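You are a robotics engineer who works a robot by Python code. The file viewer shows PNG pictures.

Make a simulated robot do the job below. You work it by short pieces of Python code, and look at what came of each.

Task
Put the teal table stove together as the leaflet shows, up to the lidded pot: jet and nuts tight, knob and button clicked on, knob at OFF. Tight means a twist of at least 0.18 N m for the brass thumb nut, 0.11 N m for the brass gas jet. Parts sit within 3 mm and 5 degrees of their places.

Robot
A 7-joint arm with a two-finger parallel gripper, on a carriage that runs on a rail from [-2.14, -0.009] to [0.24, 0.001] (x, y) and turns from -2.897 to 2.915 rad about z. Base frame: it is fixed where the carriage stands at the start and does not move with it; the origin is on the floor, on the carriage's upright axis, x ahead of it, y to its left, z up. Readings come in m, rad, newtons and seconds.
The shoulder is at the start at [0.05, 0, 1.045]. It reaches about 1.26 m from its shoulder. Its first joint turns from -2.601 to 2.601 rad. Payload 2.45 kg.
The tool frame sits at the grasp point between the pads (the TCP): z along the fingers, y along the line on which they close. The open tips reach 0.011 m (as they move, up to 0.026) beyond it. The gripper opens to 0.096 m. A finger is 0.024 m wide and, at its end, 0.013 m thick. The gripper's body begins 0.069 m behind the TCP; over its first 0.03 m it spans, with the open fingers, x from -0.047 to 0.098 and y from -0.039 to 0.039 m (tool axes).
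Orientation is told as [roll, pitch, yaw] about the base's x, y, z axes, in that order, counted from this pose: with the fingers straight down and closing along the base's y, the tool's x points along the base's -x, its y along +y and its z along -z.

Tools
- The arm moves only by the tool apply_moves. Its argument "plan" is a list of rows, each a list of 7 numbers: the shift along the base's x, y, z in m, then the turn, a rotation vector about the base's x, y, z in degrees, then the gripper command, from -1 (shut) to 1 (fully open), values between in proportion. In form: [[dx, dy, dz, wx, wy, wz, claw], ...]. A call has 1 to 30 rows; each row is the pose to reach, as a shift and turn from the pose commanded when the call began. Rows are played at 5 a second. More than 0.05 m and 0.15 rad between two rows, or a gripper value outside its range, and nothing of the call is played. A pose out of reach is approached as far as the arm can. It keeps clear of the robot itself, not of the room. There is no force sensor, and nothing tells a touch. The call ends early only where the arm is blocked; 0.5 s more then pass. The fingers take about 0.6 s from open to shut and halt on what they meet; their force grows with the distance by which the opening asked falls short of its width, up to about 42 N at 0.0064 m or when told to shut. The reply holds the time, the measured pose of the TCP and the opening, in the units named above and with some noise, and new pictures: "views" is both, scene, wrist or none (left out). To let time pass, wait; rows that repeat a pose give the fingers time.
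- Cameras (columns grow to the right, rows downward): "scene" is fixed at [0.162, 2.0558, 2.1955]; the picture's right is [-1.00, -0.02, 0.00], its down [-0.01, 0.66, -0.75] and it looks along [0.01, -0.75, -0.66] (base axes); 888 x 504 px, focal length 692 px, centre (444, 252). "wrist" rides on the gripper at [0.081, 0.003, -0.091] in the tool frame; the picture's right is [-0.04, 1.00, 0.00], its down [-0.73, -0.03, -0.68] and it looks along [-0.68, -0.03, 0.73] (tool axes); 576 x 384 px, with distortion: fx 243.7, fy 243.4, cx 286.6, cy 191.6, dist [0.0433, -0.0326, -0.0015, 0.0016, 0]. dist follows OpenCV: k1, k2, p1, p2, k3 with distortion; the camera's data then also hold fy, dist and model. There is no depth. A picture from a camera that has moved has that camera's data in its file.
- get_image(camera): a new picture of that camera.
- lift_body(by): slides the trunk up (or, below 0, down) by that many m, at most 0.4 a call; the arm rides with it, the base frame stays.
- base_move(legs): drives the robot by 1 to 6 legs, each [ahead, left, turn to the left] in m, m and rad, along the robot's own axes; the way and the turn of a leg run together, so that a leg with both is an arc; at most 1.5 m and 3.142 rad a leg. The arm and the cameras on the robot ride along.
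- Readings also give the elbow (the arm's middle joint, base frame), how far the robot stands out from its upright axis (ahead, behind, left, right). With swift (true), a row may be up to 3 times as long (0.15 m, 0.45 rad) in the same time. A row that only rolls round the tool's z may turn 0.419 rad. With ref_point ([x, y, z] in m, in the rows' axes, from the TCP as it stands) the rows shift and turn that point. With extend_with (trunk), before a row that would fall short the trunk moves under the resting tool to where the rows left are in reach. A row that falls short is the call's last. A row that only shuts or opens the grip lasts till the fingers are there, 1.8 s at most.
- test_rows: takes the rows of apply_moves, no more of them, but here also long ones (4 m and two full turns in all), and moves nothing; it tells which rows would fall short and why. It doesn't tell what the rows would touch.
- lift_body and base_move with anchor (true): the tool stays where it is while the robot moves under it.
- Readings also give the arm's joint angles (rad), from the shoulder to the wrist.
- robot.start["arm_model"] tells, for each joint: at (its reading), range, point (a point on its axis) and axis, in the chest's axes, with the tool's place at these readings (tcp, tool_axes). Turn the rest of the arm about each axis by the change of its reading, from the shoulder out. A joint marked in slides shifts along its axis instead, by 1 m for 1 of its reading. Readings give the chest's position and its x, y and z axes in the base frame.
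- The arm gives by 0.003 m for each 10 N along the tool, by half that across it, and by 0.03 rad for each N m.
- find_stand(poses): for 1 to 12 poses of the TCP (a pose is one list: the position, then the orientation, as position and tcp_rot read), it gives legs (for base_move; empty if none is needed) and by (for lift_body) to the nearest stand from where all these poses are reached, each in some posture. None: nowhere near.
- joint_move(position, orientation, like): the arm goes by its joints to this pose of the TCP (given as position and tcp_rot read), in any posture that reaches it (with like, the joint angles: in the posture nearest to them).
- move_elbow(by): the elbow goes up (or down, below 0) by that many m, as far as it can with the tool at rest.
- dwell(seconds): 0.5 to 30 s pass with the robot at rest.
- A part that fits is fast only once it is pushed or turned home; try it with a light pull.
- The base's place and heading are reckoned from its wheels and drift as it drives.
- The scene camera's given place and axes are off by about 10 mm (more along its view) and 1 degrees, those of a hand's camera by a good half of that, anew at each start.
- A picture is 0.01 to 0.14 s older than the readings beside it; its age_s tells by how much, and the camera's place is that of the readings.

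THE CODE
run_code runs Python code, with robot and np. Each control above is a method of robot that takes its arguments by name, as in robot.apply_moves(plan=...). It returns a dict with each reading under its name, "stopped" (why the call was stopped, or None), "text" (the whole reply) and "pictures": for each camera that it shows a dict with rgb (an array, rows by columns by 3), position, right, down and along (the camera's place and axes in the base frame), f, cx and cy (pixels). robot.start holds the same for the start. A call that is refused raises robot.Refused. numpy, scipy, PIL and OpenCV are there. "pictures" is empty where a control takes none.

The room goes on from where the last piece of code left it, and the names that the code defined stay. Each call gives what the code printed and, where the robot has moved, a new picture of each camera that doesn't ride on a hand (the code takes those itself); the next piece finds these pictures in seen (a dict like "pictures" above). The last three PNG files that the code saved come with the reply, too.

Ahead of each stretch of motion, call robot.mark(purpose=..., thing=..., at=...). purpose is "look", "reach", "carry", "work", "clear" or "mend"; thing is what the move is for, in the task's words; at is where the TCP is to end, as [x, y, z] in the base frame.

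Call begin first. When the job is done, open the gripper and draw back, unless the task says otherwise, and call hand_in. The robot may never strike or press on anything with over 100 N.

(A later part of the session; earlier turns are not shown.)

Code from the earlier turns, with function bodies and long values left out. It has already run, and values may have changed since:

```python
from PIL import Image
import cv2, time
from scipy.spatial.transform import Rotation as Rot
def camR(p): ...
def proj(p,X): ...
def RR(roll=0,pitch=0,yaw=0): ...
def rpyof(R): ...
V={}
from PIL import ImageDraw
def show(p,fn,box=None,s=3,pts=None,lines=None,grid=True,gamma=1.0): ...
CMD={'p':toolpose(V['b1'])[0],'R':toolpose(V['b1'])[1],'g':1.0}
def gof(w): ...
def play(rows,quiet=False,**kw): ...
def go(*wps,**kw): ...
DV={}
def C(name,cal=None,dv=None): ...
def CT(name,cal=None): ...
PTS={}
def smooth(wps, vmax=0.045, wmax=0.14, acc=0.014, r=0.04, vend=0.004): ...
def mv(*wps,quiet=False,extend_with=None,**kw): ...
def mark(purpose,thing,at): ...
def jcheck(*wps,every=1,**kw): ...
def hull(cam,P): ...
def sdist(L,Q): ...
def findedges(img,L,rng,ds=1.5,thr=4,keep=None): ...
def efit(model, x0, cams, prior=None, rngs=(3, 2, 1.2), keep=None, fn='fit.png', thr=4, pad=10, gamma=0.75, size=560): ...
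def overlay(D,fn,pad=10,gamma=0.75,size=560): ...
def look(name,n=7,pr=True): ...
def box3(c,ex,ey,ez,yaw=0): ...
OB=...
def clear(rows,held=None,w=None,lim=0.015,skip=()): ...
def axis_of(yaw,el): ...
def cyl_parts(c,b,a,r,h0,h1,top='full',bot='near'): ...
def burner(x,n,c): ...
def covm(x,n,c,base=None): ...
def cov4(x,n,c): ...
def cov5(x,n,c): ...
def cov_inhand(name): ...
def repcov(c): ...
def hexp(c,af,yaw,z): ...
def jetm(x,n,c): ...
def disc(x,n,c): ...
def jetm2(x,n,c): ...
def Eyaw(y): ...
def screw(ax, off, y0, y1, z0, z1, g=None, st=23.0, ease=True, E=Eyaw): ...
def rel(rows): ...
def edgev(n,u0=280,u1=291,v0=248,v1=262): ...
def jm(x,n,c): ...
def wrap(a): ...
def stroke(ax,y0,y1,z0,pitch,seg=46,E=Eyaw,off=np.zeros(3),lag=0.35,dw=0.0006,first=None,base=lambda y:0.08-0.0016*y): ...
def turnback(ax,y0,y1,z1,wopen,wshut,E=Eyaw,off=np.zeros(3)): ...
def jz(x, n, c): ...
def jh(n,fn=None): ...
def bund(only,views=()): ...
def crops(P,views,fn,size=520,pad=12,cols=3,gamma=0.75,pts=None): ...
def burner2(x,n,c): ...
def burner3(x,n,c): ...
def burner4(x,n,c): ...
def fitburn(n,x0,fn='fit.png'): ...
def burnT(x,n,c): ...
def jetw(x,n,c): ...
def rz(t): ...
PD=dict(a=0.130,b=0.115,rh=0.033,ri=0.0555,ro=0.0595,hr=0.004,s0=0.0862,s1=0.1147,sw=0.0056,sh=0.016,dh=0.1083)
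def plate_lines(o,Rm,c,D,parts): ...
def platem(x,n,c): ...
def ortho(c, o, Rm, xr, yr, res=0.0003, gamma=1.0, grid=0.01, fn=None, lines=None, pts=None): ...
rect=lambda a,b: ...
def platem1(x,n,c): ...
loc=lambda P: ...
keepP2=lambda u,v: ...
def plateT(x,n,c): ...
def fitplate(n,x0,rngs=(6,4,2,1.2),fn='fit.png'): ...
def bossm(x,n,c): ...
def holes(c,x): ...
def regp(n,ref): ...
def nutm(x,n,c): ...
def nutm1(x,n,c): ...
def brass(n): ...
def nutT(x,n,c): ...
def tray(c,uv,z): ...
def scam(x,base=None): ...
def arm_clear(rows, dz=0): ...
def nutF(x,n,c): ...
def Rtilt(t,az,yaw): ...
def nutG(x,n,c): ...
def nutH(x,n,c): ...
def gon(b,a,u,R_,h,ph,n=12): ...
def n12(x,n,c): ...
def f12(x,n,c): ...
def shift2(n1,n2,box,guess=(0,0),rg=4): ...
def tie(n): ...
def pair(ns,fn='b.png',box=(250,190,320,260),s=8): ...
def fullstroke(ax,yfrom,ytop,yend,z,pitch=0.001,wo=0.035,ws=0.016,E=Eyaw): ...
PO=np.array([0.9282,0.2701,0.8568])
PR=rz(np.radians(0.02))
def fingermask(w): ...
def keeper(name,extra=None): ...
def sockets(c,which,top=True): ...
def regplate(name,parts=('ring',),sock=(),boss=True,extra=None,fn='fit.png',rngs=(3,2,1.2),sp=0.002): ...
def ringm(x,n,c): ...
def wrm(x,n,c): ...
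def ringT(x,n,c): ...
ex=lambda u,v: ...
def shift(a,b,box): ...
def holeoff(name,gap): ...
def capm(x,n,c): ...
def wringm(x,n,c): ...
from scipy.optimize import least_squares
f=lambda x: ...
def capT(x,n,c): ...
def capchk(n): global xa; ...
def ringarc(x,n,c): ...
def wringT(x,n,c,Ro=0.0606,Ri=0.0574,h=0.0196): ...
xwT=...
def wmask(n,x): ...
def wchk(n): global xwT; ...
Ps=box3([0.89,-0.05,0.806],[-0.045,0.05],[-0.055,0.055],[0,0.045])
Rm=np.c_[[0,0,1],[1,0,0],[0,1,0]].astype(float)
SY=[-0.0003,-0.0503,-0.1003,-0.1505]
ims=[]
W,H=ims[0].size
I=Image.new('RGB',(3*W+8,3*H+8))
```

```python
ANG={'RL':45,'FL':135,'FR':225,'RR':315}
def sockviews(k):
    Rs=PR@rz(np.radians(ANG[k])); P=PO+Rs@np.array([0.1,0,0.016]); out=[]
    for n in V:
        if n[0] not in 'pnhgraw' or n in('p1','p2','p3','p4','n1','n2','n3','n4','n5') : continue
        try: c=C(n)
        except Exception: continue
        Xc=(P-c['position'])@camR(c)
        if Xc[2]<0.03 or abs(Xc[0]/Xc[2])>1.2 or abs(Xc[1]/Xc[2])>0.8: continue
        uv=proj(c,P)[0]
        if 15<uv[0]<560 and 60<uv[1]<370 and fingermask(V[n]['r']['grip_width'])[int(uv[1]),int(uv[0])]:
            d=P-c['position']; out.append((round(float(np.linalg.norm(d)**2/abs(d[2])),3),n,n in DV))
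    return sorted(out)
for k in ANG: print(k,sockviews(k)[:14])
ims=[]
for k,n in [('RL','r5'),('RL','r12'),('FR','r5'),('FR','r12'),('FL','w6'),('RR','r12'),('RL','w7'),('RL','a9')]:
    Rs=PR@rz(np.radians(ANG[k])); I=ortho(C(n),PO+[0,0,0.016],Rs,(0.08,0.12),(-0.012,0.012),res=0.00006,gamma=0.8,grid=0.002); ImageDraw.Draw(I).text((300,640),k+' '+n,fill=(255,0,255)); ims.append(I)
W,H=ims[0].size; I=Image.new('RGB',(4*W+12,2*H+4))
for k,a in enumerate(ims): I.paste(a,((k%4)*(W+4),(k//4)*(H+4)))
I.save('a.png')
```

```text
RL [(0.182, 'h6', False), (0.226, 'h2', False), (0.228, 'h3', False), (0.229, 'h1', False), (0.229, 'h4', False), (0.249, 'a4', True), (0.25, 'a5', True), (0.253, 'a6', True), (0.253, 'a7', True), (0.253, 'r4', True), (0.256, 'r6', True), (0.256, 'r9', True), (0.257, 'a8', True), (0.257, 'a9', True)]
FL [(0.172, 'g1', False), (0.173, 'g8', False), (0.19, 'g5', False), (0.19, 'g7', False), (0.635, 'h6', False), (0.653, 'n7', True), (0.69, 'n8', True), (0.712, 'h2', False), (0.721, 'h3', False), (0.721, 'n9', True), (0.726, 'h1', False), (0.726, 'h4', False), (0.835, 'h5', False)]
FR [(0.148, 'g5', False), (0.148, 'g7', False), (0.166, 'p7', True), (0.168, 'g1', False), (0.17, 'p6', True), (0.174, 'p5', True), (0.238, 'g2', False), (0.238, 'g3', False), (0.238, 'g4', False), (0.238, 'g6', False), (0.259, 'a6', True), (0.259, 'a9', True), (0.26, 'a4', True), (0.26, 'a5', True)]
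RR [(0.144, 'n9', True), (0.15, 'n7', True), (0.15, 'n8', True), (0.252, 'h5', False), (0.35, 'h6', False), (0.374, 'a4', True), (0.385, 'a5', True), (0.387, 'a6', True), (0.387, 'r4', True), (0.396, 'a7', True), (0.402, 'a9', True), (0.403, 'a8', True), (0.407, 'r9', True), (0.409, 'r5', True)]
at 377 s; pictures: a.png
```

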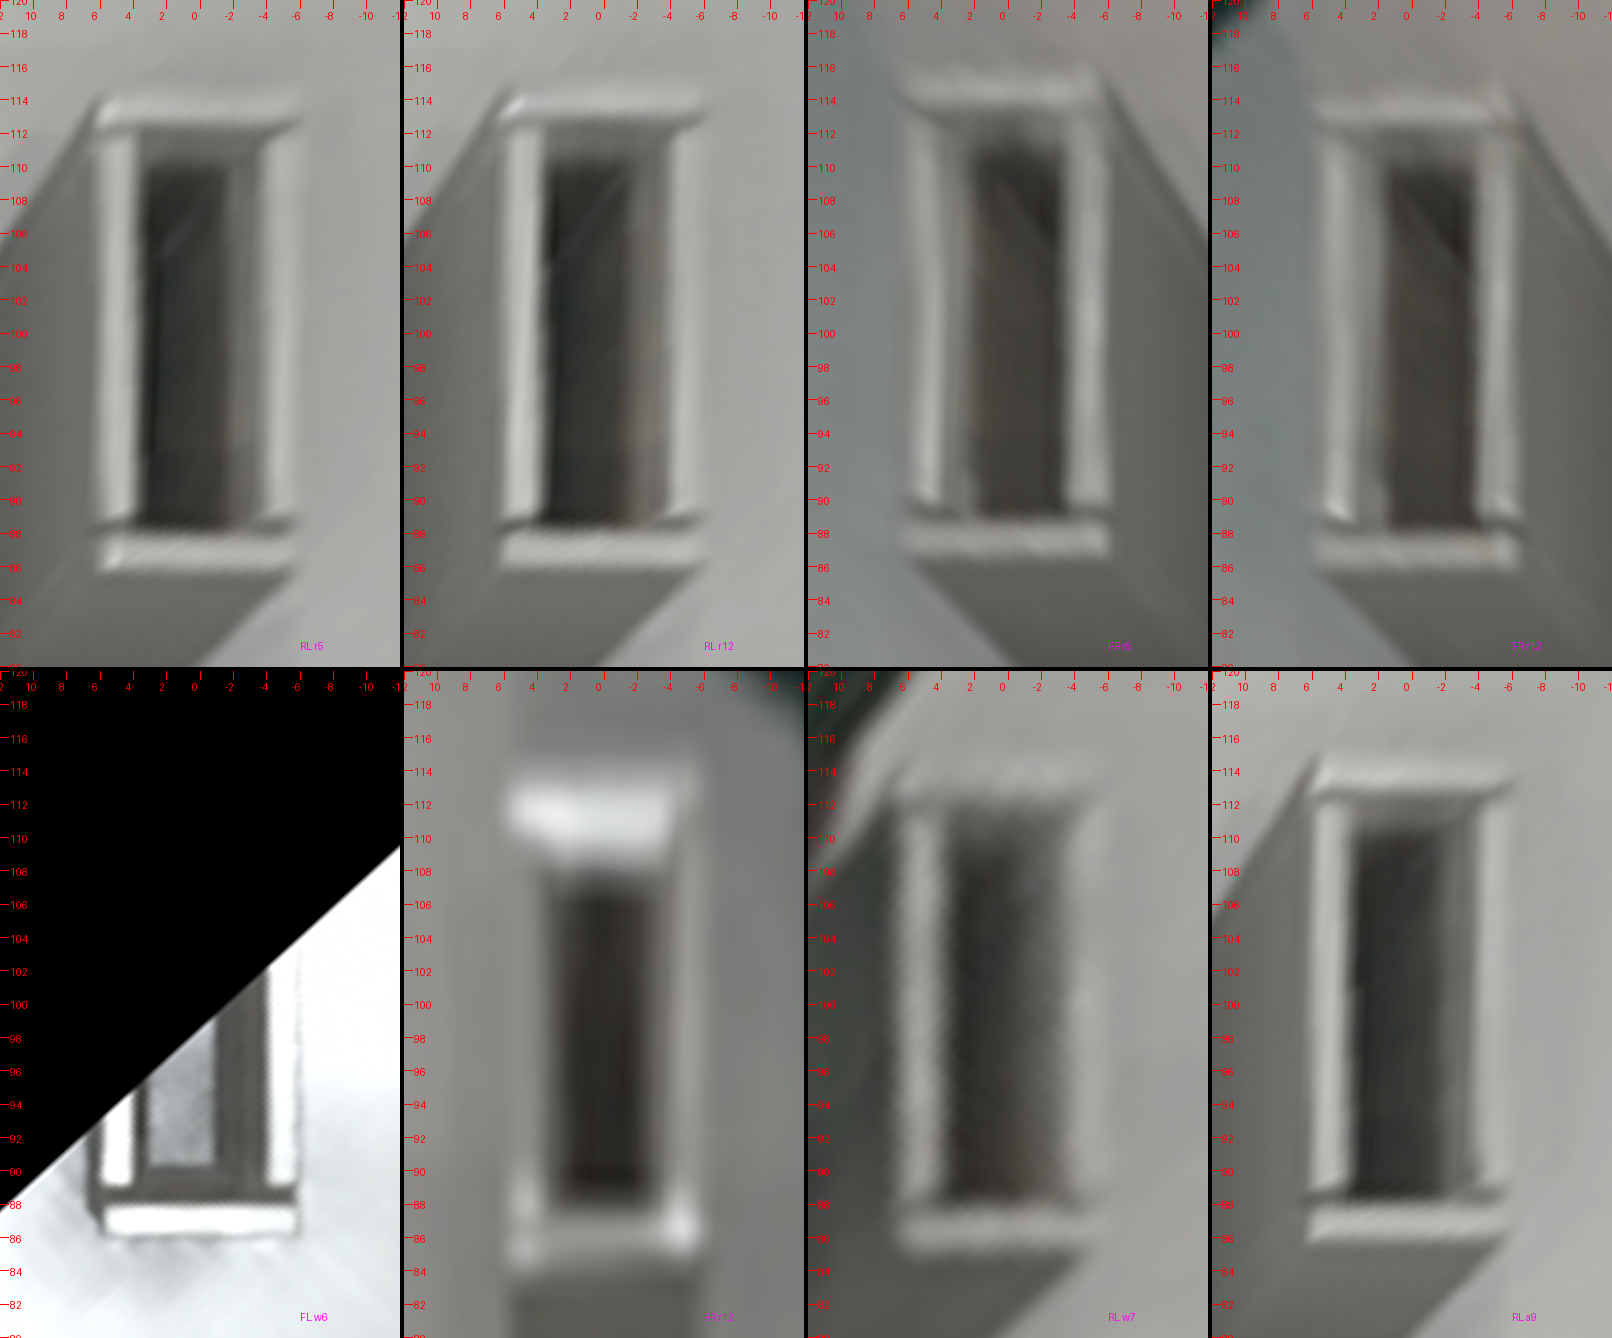

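```python
for i in range(4): OB['sup%d'%(i+1)]=('b',0.855,0.928,SY[i]-0.003,SY[i]+0.003,0.8515); OB['hold%d'%(i+1)]=('b',0.898,0.929,SY[i]-0.006,SY[i]+0.006,0.824)
R0_=RR(0,0,0); E=np.array([-0.001,-0.0018,0.002])
sg=np.array([0.9128,SY[0],0.857])
tgt=sg+[0,0,0.034]-E
wps=[dict(p=CMD['p']+[0,0,0.062],r=0.025),dict(p=[0.918,0.12,0.958],r=0.06),dict(p=tgt+[0,0.003,0.04],r=0.03),dict(p=tgt)]
rows=smooth(wps,acc=0.012); clear(rows,lim=0.02); jcheck(*wps)
mark('reach','pot support',sg)
play(rows); look('t1')
show(V['t1'],'a.png',None,2,gamma=0.8)
```

```text
clearance mm (row of 13): {'burner': (11.5, 0), 'boss': (17.1, 0), 'plate': (14.2, 0), 'ring': (9.5, 0), 'bring': (5.5, 0), 'cap': (5.0, 0), 'wring': (-6.0, 0), 'sup1': (15.9, 12)}
13 rows; min [-0.45  1.57  0.1   0.1   0.   -1.67  0.  ] max [ 0.    1.67  0.15  0.15  0.   -1.57  0.45] end [ 0.    1.57  0.1   0.1   0.   -1.57  0.  ] OK max step [0.06 0.05 0.01 0.01 0.   0.05 0.06]
t 379.9 cmd [0.9138 0.0015 0.889 ] [ 0.  0. -0.] read [0.9133, 0.0001, 0.8923] [0.11 0.17 0.23] w 0.0219 q [0.003, 1.578, 0.103, 0.103, 0.002, -1.581, -0.005]
t1 pose [0.9129 0.0021 0.8922] [0.06 0.17 0.24] err mm [-0.9  0.6  3.2] deg [0.06 0.17 0.24] spread [1.4 1.1 1.4]
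at 380 s; pictures: scene, a.png
```

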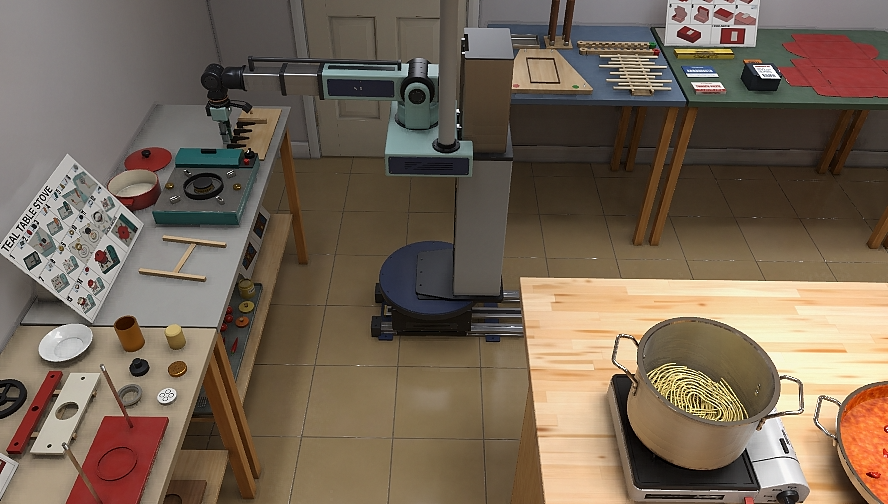

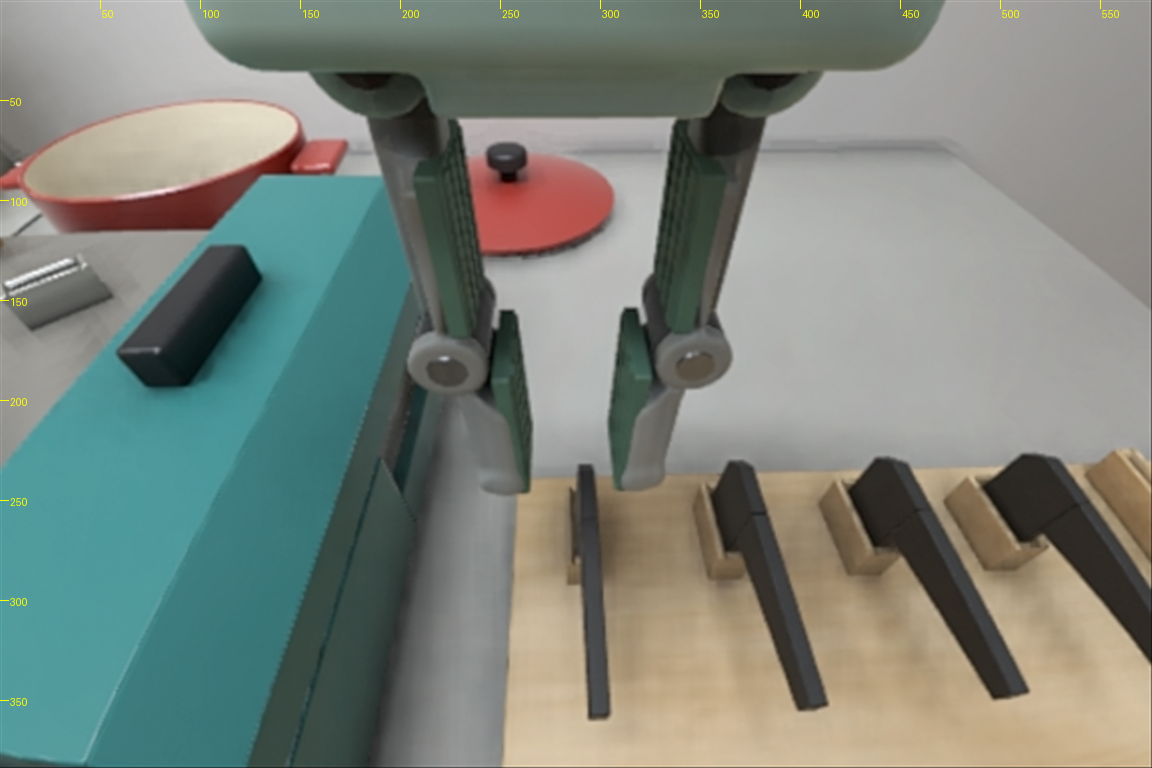

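```python
SD=dict(w=0.022,H=0.0445,t=0.005,L=0.058,d1=0.006,d2=0.016,ch=0.005)
def sup_pts(D):
    # support frame: origin = leg bottom centre, +x towards the arm's tip, z up
    w,H,t,L,d1,d2,ch=[D[k] for k in ('w','H','t','L','d1','d2','ch')]
    leg=[(-w/2,0),(w/2,0),(w/2,H),(-w/2+ch,H),(-w/2,H-ch)]; arm=[(w/2,H),(L,H),(L,H-d1),(w/2,H-d2)]
    return [np.array([[a,s*t/2,b] for a,b in P for s in (-1,1)]) for P in (leg,arm)]
def sup_world(D,p):  # p = x,y,z,pitch,roll,yaw ; arm towards -x
    Rm=Rot.from_euler('xyz',[p[4],p[3],np.pi+p[5]]).as_matrix()
    return [P@Rm.T+p[:3] for P in sup_pts(D)]
HD=dict(x=0.9132,a=0.0145,b=0.006,h=0.017)
def holder(Hd,y): return box3([Hd['x'],y,0.8062],[-Hd['a'],Hd['a']],[-Hd['b'],Hd['b']],[0,Hd['h']])
def polymask(polys,sc=4):
    M=np.zeros((384*sc,576*sc),np.uint8)
    for L in polys: cv2.fillPoly(M,[((L+0.5)*sc).round().astype(np.int32)],1)
    return M
def infront(c,P):
    Xc=(P-c['position'])@camR(c); return (Xc[:,2]>0.03).all() and (np.abs(Xc[:,0]/Xc[:,2])<1.6).all() and (np.abs(Xc[:,1]/Xc[:,2])<1.1).all()
SP=np.array([[0.9138,y,0.8062,np.radians(1.8),0,0] for y in SY])
c=C('t1'); L=[hull(c,P) for p in SP for P in sup_world(SD,p)]+[hull(c,holder(HD,y)) for y in SY]
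show(V['t1'],'a.png',(270,215,576,375),5,gamma=0.6,lines=L)
show(V['t1'],'b.png',(270,215,576,375),5,gamma=0.6)
```

```text
at 380 s; pictures: a.png, b.png
```

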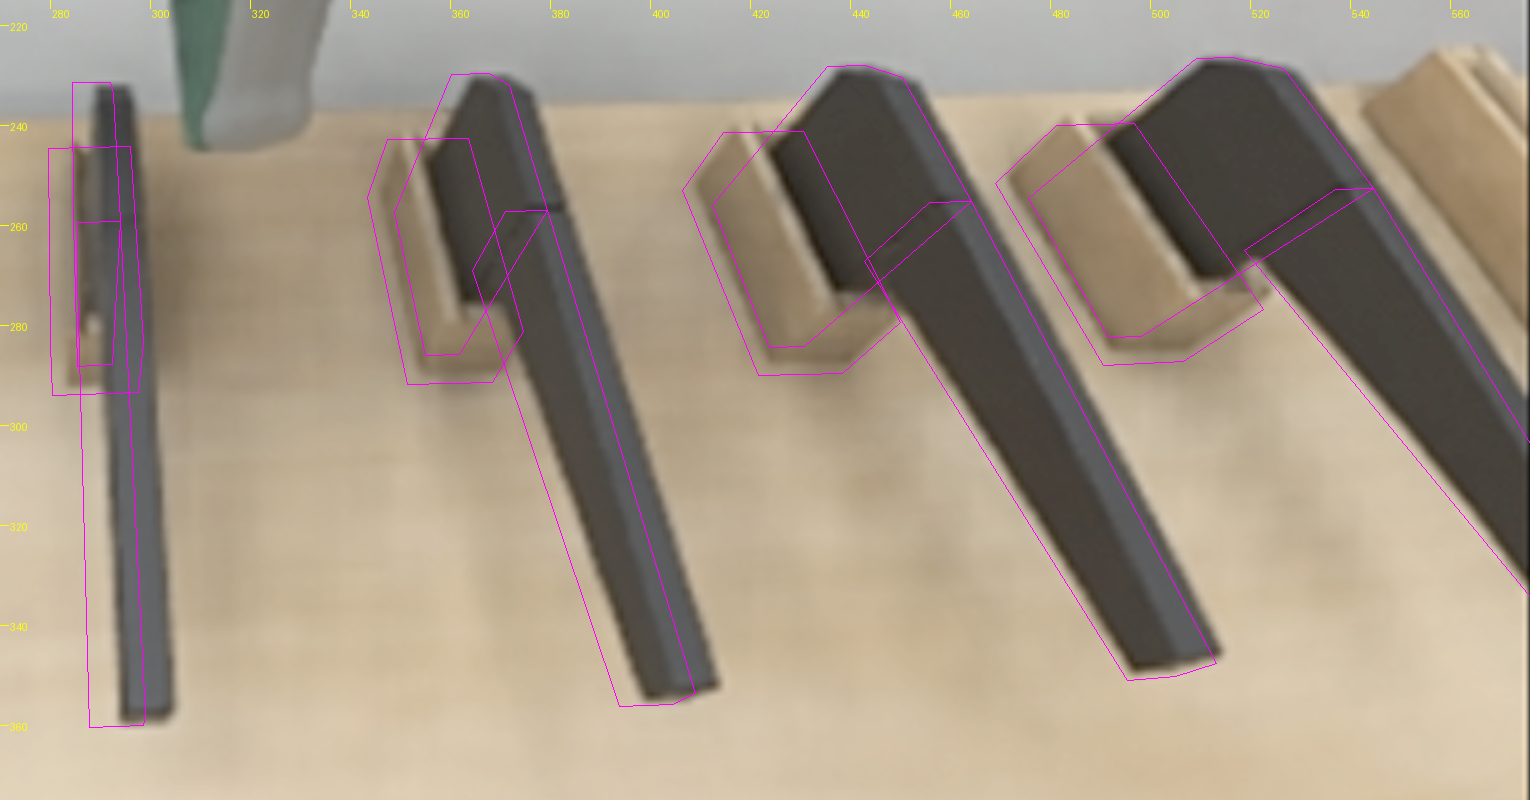

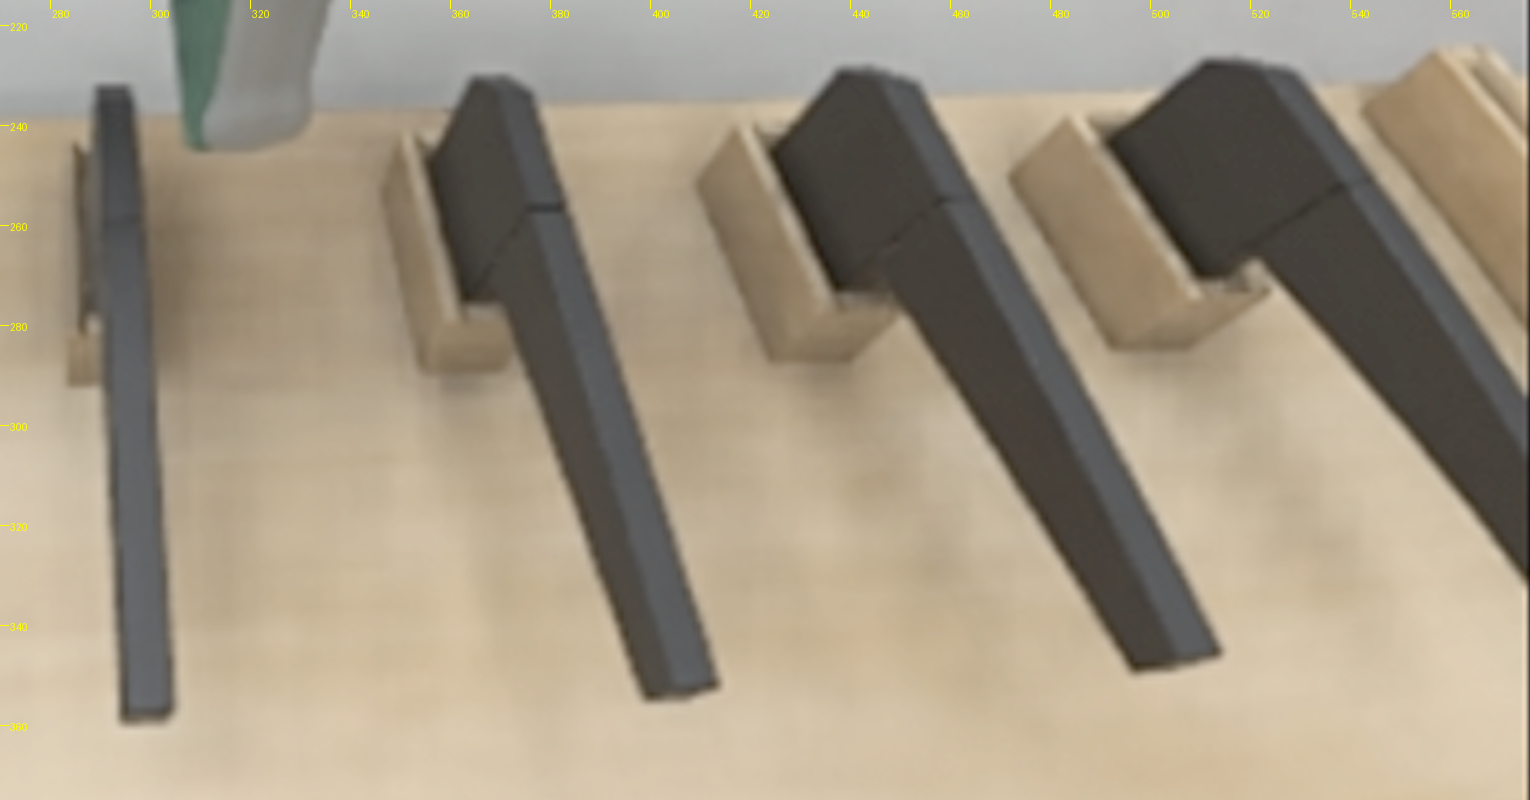

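```python
import time
def scene_polys(c,D,SPp,Hd,have=(0,1,2,3)):
    S=[hull(c,P) for i in have for P in sup_world(D,SPp[i]) if infront(c,P)]
    Hh=[hull(c,holder(Hd,y)) for y in Hd['ys'] if infront(c,holder(Hd,y))]
    return S,Hh
def sil_items(n,c,D,SPp,Hd,have=(0,1,2,3),rng=2,extra=None):
    # edge points on the true silhouettes: list of (kind,index,part,points)
    fm=keeper(n,extra) if 'r' in V[n] else (lambda u,v:True); items=[]
    obj=[('s',i,j,sup_world(D,SPp[i])[j]) for i in have for j in (0,1)]+[('h',i,0,holder(Hd,Hd['ys'][i])) for i in range(4)]
    obj=[o for o in obj if infront(c,o[3])]; Ls=[hull(c,o[3]) for o in obj]
    for k,(o,L) in enumerate(zip(obj,Ls)):
        oth=[]
        for k2,(o2,L2) in enumerate(zip(obj,Ls)):
            if k2==k: continue
            if o[0]=='s' and o2[0]=='h' and o[2]==1: continue
            if o[0]=='s' and o2[0]=='h' and o2[1]!=o[1] and np.linalg.norm(o2[3].mean(0)-c['position'])>np.linalg.norm(o[3].mean(0)-c['position']): continue
            oth.append(L2)
        M=cv2.dilate(polymask(oth,1),np.ones((5,5),np.uint8)) if oth else np.zeros((384,576),np.uint8)
        Q=findedges(c['rgb'],L,rng,ds=2,thr=9 if o[0]=='s' else 3.5,keep=lambda u,v:fm(u,v) and not M[int(round(v)),int(round(u))])
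        if len(Q)>2: items.append((o[0],o[1],o[2],Q))
    return items
def sil_res(c,D,SPp,Hd,items):
    return np.concatenate([sdist(hull(c,sup_world(D,SPp[i])[j] if k=='s' else holder(Hd,Hd['ys'][i])),Q)/(0.5 if k=='s' else 0.8) for k,i,j,Q in items])
HD['ys']=np.array(SY)
DV['t1']=np.array([0,0,0,-0.0008,0.0027,0])
vs=['t1','r1','r3','k3','k4','bt5']; ks=list(SD)
def unpack(x):
    D=dict(zip(ks,x[:7])); Hd=dict(x=x[7],a=x[8],b=x[9],h=x[10],ys=x[11]+x[12]*np.arange(4))
    S=np.array([[x[13],Hd['ys'][i]+x[15+3*i],0.8062,x[14],x[16+3*i],x[17+3*i]] for i in range(4)]); return D,Hd,S,x[27:].reshape(-1,6)
x0=np.r_[[SD[k] for k in ks],HD['x'],HD['a'],HD['b'],HD['h'],SY[0],-0.05,0.9138,np.radians(1.8),np.zeros(12),np.concatenate([DV.get(n,np.zeros(6)) for n in vs])]
sg_=np.r_[[.002]*7,.002,.001,.001,.002,.001,.0003,.002,.02,[.0004,.02,.015]*4,np.tile([.0012]*3+[.0012]*3,len(vs))]; sg_[30:33]=0.003
x=x0.copy(); t0=time.time()
from scipy.sparse import lil_matrix
for rng in (3,1.5):
    D,Hd,S,dvs=unpack(x); IT=[sil_items(n,C(n,dv=dv),D,S,Hd,rng=rng) for n,dv in zip(vs,dvs)]
    def f(x):
        D,Hd,S,dvs=unpack(x); return np.concatenate([sil_res(C(n,dv=dv),D,S,Hd,it) for n,dv,it in zip(vs,dvs,IT)]+[3*(x-x0)/sg_])
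    Sp=lil_matrix((len(f(x)),len(x))); r0=0
    for k,it in enumerate(IT):
        m=sum(len(q[3]) for q in it); Sp[r0:r0+m,:27]=1; Sp[r0:r0+m,27+6*k:33+6*k]=1; r0+=m
    Sp[r0:,:]=np.eye(len(x))
    from scipy.optimize._numdiff import approx_derivative,group_columns
    gc=group_columns(Sp)
    s=least_squares(f,x,jac=lambda x:approx_derivative(f,x,method='2-point',abs_step=1e-5,sparsity=(Sp,gc)).toarray(),x_scale=sg_,loss='soft_l1',max_nfev=10); x=s.x; print(time.time()-t0,0.5*np.sqrt(np.mean(s.fun**2)))
D,Hd,S,dvs=unpack(x); print({k:round(v*1e3,2) for k,v in D.items()},Hd); print(S[:,:3],np.degrees(S[:,3:]).round(2)); print((dvs*1e3).round(1))
overlay({n:(C(n,dv=dv),[hull(C(n,dv=dv),sup_world(D,S[i])[j] if k=='s' else holder(Hd,Hd['ys'][i])) for k,i,j,Q in it],np.vstack([q[3] for q in it])) for n,dv,it in zip(vs,dvs,IT)},'a.png',size=590,pad=4)
```

```text
11.230852842330933 0.6699804777282746
23.74686551094055 0.5927258614439822
{'w': np.float64(21.99), 'H': np.float64(43.57), 't': np.float64(4.9), 'L': np.float64(58.0), 'd1': np.float64(7.01), 'd2': np.float64(16.83), 'ch': np.float64(5.58)} {'x': np.float64(0.9140871373325358), 'a': np.float64(0.014573583936359635), 'b': np.float64(0.005636260466118192), 'h': np.float64(0.01651609060296354), 'ys': array([-0.    , -0.05  , -0.0999, -0.1499])}
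[[ 0.914  -0.0001  0.8062]
 [ 0.914  -0.05    0.8062]
 [ 0.914  -0.1     0.8062]
 [ 0.914  -0.15    0.8062]] [[ 1.48 -1.07  0.05]
 [ 1.48 -1.57 -0.21]
 [ 1.48 -1.   -0.66]
 [ 1.48 -1.25  0.72]]
[[  0.3   0.4  -1.5  -0.1   2.1  -0.1]
 [ -1.5  -0.1  -0.1   0.3   0.7  -1.5]
 [ -0.1   0.  -12.5   0.6  -0.8  -1.4]
 [ -0.8  -0.2   0.2   0.4  -0.9  -0. ]
 [  0.6   0.3   0.1  -0.3   0.1   0.1]
 [  6.6  -1.7   0.3   0.3   0.4   0.9]]
at 380 s; pictures: a.png
```

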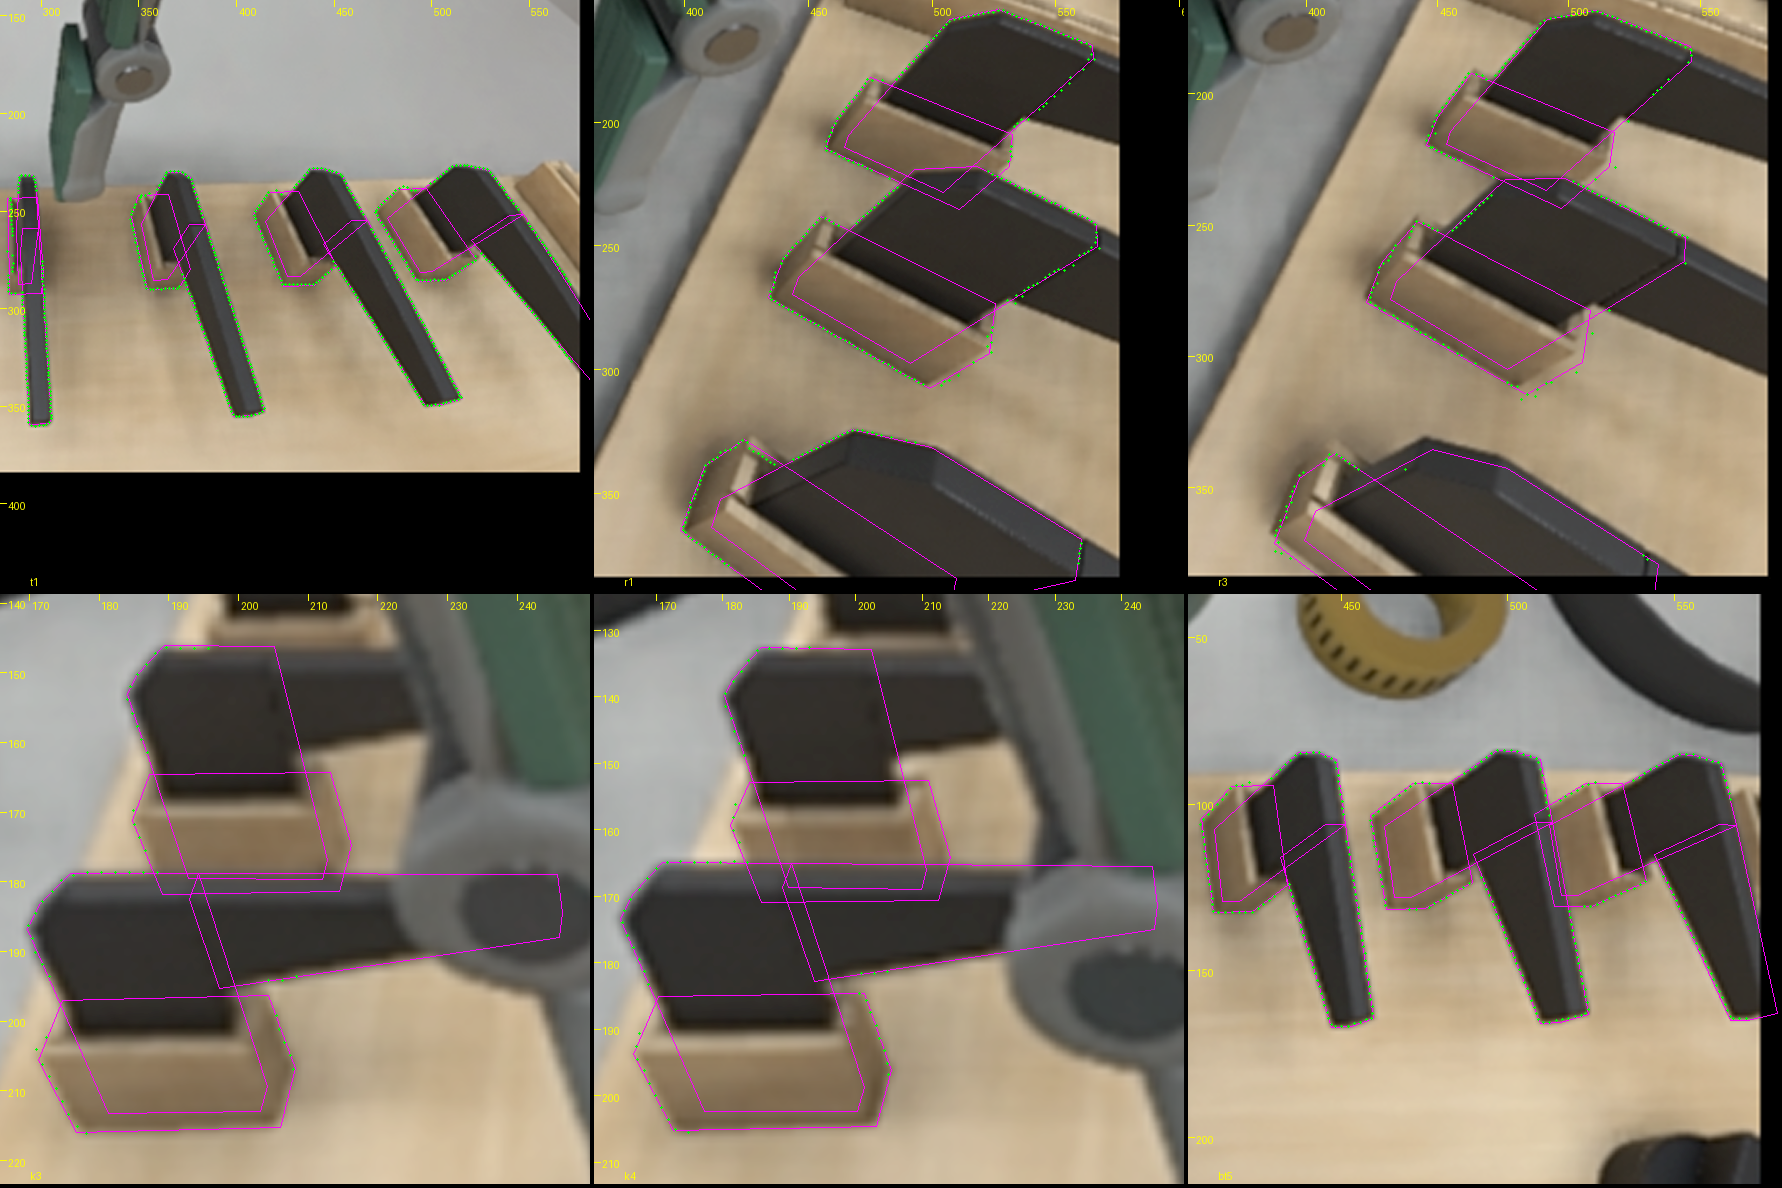

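```python
SD,HD,SP=D,Hd,S; DV['t1']=dvs[0]
def regsup(n,have,fn='fit.png',rngs=(5,2.5,1.5)):
    dv=np.zeros(6); sg=np.array([.0012]*3+[.002]*3)
    for rng in rngs:
        it=sil_items(n,C(n,dv=dv),SD,SP,HD,have=have,rng=rng)
        s=least_squares(lambda d:np.r_[sil_res(C(n,dv=d),SD,SP,HD,it),3*d/sg],dv,x_scale=0.001,loss='soft_l1',max_nfev=12); dv=s.x
    DV[n]=dv; c=C(n)
    print('regsup dv',(dv*1e3).round(1),'rms',(0.5*np.sqrt(np.mean(s.fun**2))).round(2),'tp',c['tp'],np.degrees(rpyof(c['tR'])).round(2),'err',((c['tp']-V[n]['cmd']['p'])*1e3).round(1))
    if fn: overlay({n:(c,[hull(c,sup_world(SD,SP[i])[j] if k=='s' else holder(HD,HD['ys'][i])) for k,i,j,Q in it],np.vstack([q[3] for q in it]))},fn,size=900,pad=4)
    return c
c=C('t1'); want=np.array([0.9135,-0.0006,0.857]); d=want-c['tp']; print(d)
mv(dict(p=CMD['p']+d*[1,0.6,0.5],r=0.01),dict(p=CMD['p']+d*[1,0.6,1]),vmax=0.018)
look('t2'); c=regsup('t2',(0,1,2,3))
```

```text
[ 0.0008 -0.0048 -0.0351]
t 380.8 cmd [ 0.9146 -0.0014  0.8539] [ 0.  0. -0.] read [0.9151, -0.0037, 0.8566] [0.11 0.17 0.23] w 0.0219 q [0.01, 1.524, 0.105, 0.105, 0.002, -1.527, -0.014]
t2 pose [ 0.9157 -0.0025  0.8558] [0.06 0.17 0.31] err mm [ 1.1 -1.1  1.9] deg [0.06 0.17 0.31] spread [2.  0.4 2.6]
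regsup dv [-0.2  0.8 -4.3 -2.   2.  -0.3] rms 0.41 tp [ 0.9137 -0.0005  0.8555] [0.05 0.22 0.06] err [-0.9  0.9  1.6]
at 381 s; pictures: scene, fit.png
```

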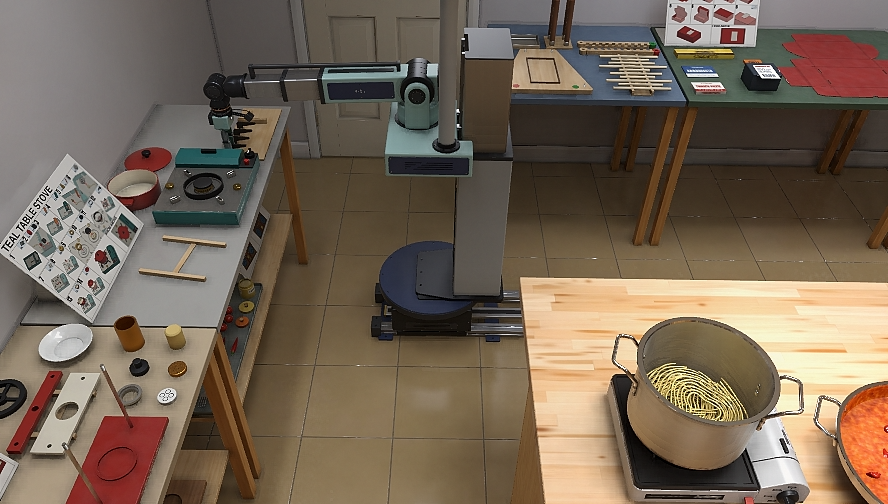

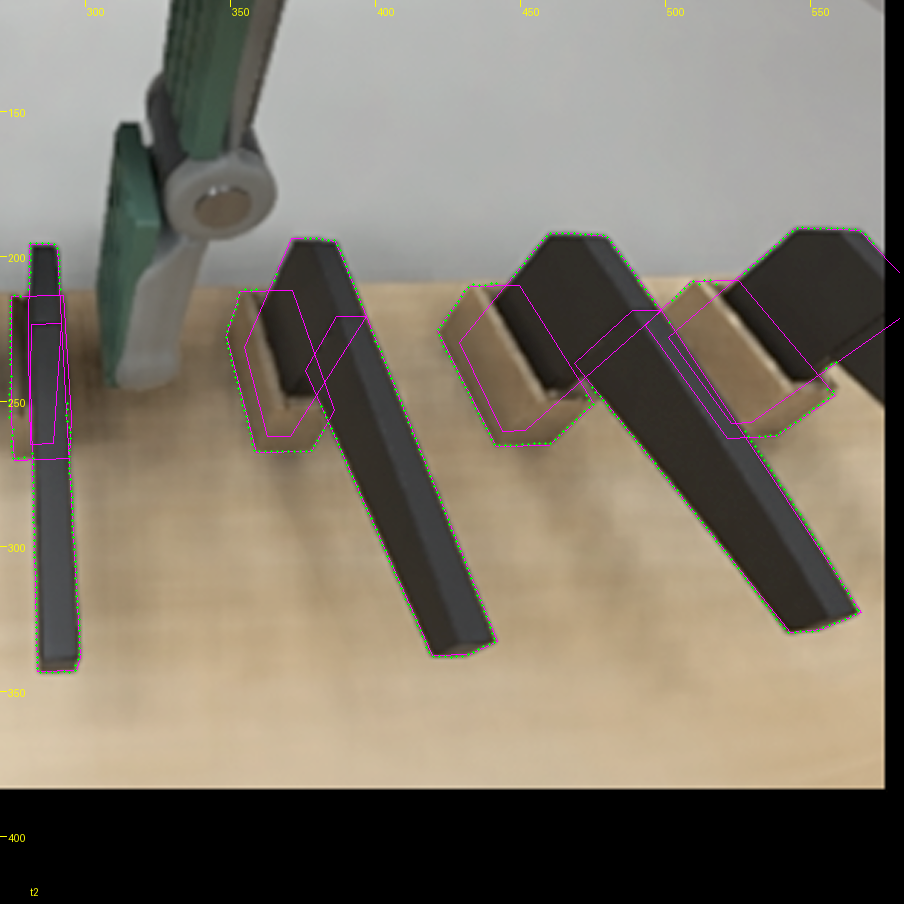

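```python
FL_=np.diag([1.,-1,-1])
def sup_tool(p): Rm=Rot.from_rotvec(p[3:]).as_matrix()@FL_; return [P@Rm.T+p[:3] for P in sup_pts(SD)]
def sup_in_tool(c,i):
    p=SP[i]; Rw=Rot.from_euler('xyz',[p[4],p[3],np.pi+p[5]]).as_matrix(); Rt=c['tR'].T@Rw
    return np.r_[c['tR'].T@(p[:3]-c['tp']),Rot.from_matrix(Rt@FL_.T).as_rotvec()]
def supfit(n,p0,sg=(.0005,.001,.0005,.01,.006,.02),fn='b.png',thr=6):
    m=lambda x,nn,c:[hull(c,np.vstack(sup_tool(x)))]
    kp=lambda u,v: v>252 or (v<205 and abs(u-286)<3.5)
    x=efit(m,p0,{n:CT(n)},prior=list(sg),keep={n:kp},thr=thr,fn=fn,size=700,rngs=(2.5,1.5))
    print('leg bottom in tool mm',(x[:3]*1e3).round(2),'rot deg',np.degrees(x[3:]).round(2),'change',((x-p0)[:3]*1e3).round(2),np.degrees((x-p0)[3:]).round(2)); return x
r=go(dict(g=-1))
look('t3',pr=False); c=regsup('t3',(1,2,3),fn=None,rngs=(3,1.5))
xs=sup_in_tool(c,0); xs[1]=-0.0001; xs[3]=0; xs[5]=0
xs=supfit('t3',xs,fn=None)
mark('carry','pot support',[0.9989,0.3408,0.9065])
mv(dict(p=CMD['p']+[0,0,0.03]),vmax=0.012)
look('t4',pr=False); xs=supfit('t4',xs)
show(V['t4'],'a.png',(200,150,400,380),4,gamma=0.7)
```

```text
t 381.5 cmd [ 0.9146 -0.0014  0.8539] [ 0.  0. -0.] read [0.9152, -0.0036, 0.8564] [ 0.06  0.11 -0.17] w 0.0054 q [0.01, 1.524, 0.105, 0.105, 0.002, -1.527, -0.005]
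regsup dv [ 0.2 -0.1 -0.1 -1.5  1.7  2.6] rms 0.6 tp [ 0.9138 -0.0005  0.8585] [ 0.08  0.16 -0.22] err [-0.7  0.9  4.6]
fit [-0.0005 -0.0002  0.0523 -0.0083 -0.0269  0.0042] sd [0.0004 0.0002 0.0005 0.0063 0.0083 0.0062] rms px 0.28 n 139
leg bottom in tool mm [-0.52 -0.25 52.26] rot deg [-0.47 -1.54  0.24] change [-0.21 -0.15 -0.01] [-0.47  0.1   0.24]
t 382.7 cmd [ 0.9146 -0.0014  0.8839] [ 0.  0. -0.] read [0.9137, -0.0041, 0.8863] [ 0.06  0.11 -0.17] w 0.0054 q [0.01, 1.569, 0.103, 0.103, 0.002, -1.573, -0.005]
fit [-0.0005 -0.0003  0.0522 -0.0095 -0.0268  0.0072] sd [0.0003 0.0002 0.0005 0.0056 0.0053 0.0056] rms px 0.23 n 138
leg bottom in tool mm [-0.52 -0.29 52.25] rot deg [-0.54 -1.53  0.41] change [ 0.   -0.05 -0.01] [-0.07  0.01  0.17]
at 383 s; pictures: scene, b.png, a.png
```

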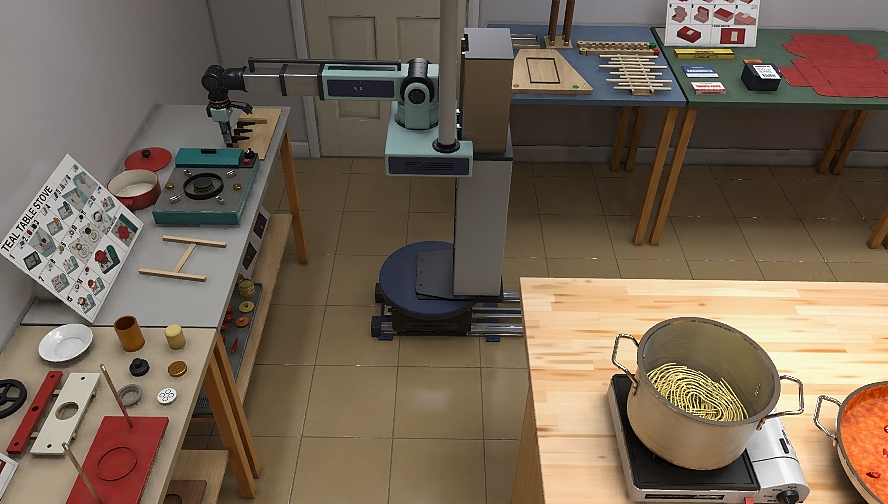

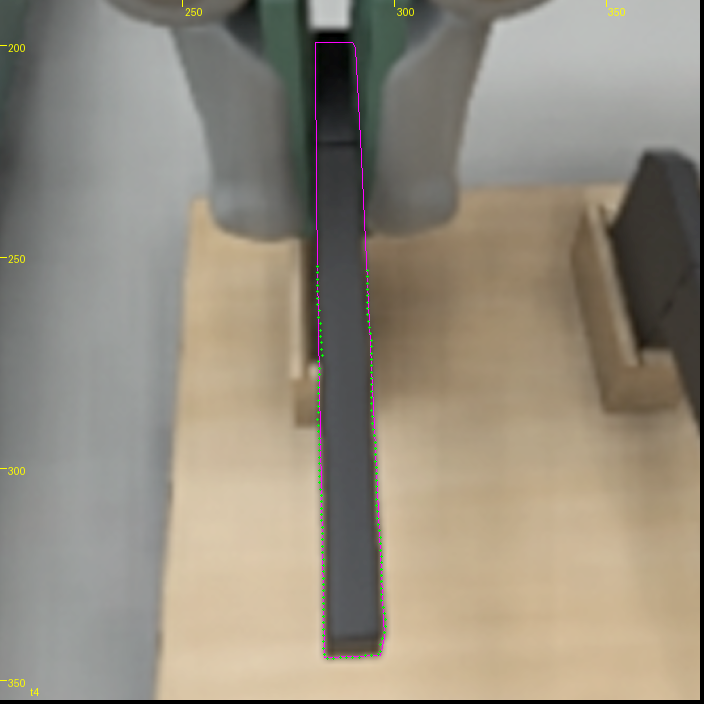

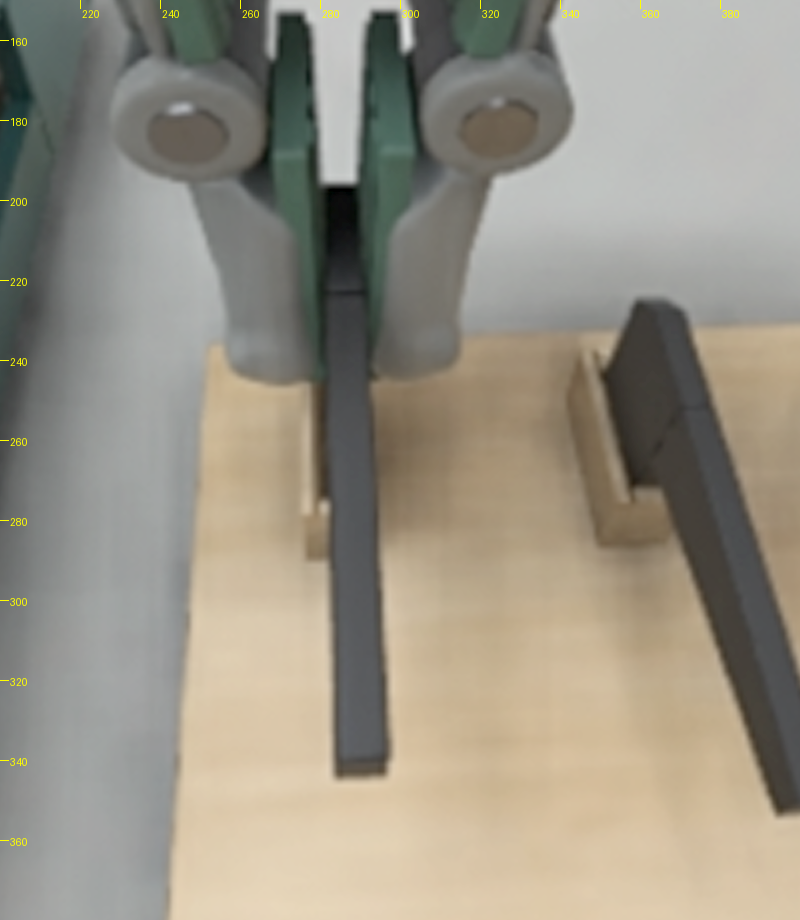

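```python
def supfit(n,p0,sg=(.0005,.001,.0005,.01,.006,.02),fn='b.png',thr=6):
    m=lambda x,nn,c:[hull(c,np.vstack(sup_tool(x)))]
    kp=lambda u,v: v>252 or (v<205 and abs(u-285.5)<3.2)
    x=efit(m,p0,{n:CT(n)},prior=list(sg),keep={n:kp},thr=thr,fn=fn,size=700,rngs=(3.5,2,1.5))
    print('leg bottom in tool mm',(x[:3]*1e3).round(2),'rot deg',np.degrees(x[3:]).round(2),'change',((x-p0)[:3]*1e3).round(2),np.degrees((x-p0)[3:]).round(2)); return x
xs=sup_in_tool(C('t2'),0); xs[1]=-0.0001; xs[3]=0; xs[5]=0
xs=supfit('t4',xs)
print(shift('t2','t3',(345,185,450,345)))
```

```text
fit [-0.0002 -0.0004  0.0491 -0.0013 -0.0323  0.0042] sd [0.0006 0.0005 0.0007 0.0104 0.0114 0.0057] rms px 0.27 n 143
leg bottom in tool mm [-0.17 -0.37 49.1 ] rot deg [-0.07 -1.85  0.24] change [ 0.29 -0.27 -0.21] [-0.07 -0.16  0.24]
[ 1.41 -0.7 ]
at 383 s; pictures: b.png
```

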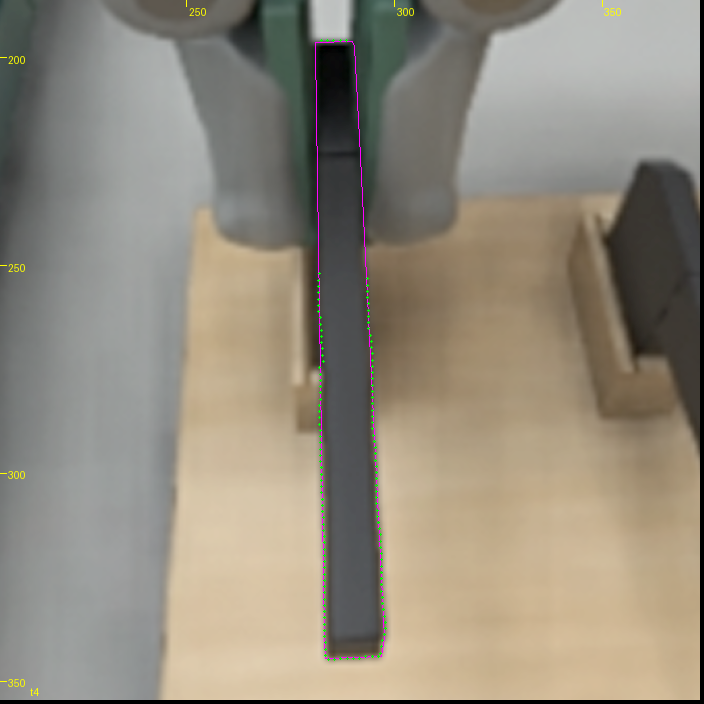

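```python
def sock_pose(k,xs,dz=0.0,lean=0.3):
    Rs=PR@rz(np.radians(ANG[k]+180))@Rot.from_euler('y',lean,degrees=True).as_matrix()
    Rt=Rs@(Rot.from_rotvec([0,xs[4],0]).as_matrix()@FL_).T
    o=PO+PR@rz(np.radians(ANG[k]))@np.array([0.1,0,0]); return o+[0,0,dz]-Rt@xs[:3],Rt,o
def sup_held(xs):
    A,B=sup_tool(xs); ed=lambda P:np.vstack([a+(b-a)*t for a in P[::2] for b in P[::2] for t in (0,0.25,0.5)]); return np.vstack([ed(A),ed(B)])
OB.pop('sup1',None)
k='RL'; p,Rt,o=sock_pose(k,xs,0.024); print(p,np.degrees(rpyof(Rt)))
E=np.array([-0.0003,-0.002,0.003]); tgt=p-E
wps=[dict(p=[0.918,0.015,0.965],r=0.04),dict(p=[0.975,0.25,0.972],R=Rt,r=0.05),dict(p=tgt+[0,0,0.035],r=0.025),dict(p=tgt)]
rows=smooth(wps,acc=0.01); clear(rows,held=sup_held(xs),w=0.005,lim=0.02); jcheck(*wps)
play(rows); look('t5')
c=C('t5'); show(V['t5'],'a.png',None,2,lines=plate_lines(PO,PR,c,PD,('left','rear'))+sockets(c,('RL',)))
```

```text
[0.9994 0.3419 0.9299] [ 0.     1.551 45.02 ]
clearance mm (row of 14): {'held:sockRL': (7.2, 13)}
13 rows; min [-0.43  1.6   0.1   0.1  -0.01 -1.7  -0.44] max [-0.    1.69  0.19  0.19  0.   -1.6   0.02] end [-0.43  1.62  0.19  0.19 -0.01 -1.64 -0.36] OK max step [0.06 0.06 0.01 0.01 0.   0.06 0.09]
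t 385.8 cmd [0.9997 0.3439 0.9269] [ 0.    1.55 45.02] read [1.0023, 0.3412, 0.9303] [ 0.11  1.72 45.09] w 0.0054 q [-0.426, 1.621, 0.187, 0.187, -0.009, -1.649, -0.36]
t5 pose [1.0009 0.3431 0.9301] [ 0.06  1.69 45.08] err mm [ 1.1 -0.9  3.2] deg [-0.06  0.14  0.06] spread [2.5 1.6 1. ]
at 386 s; pictures: scene, a.png
```

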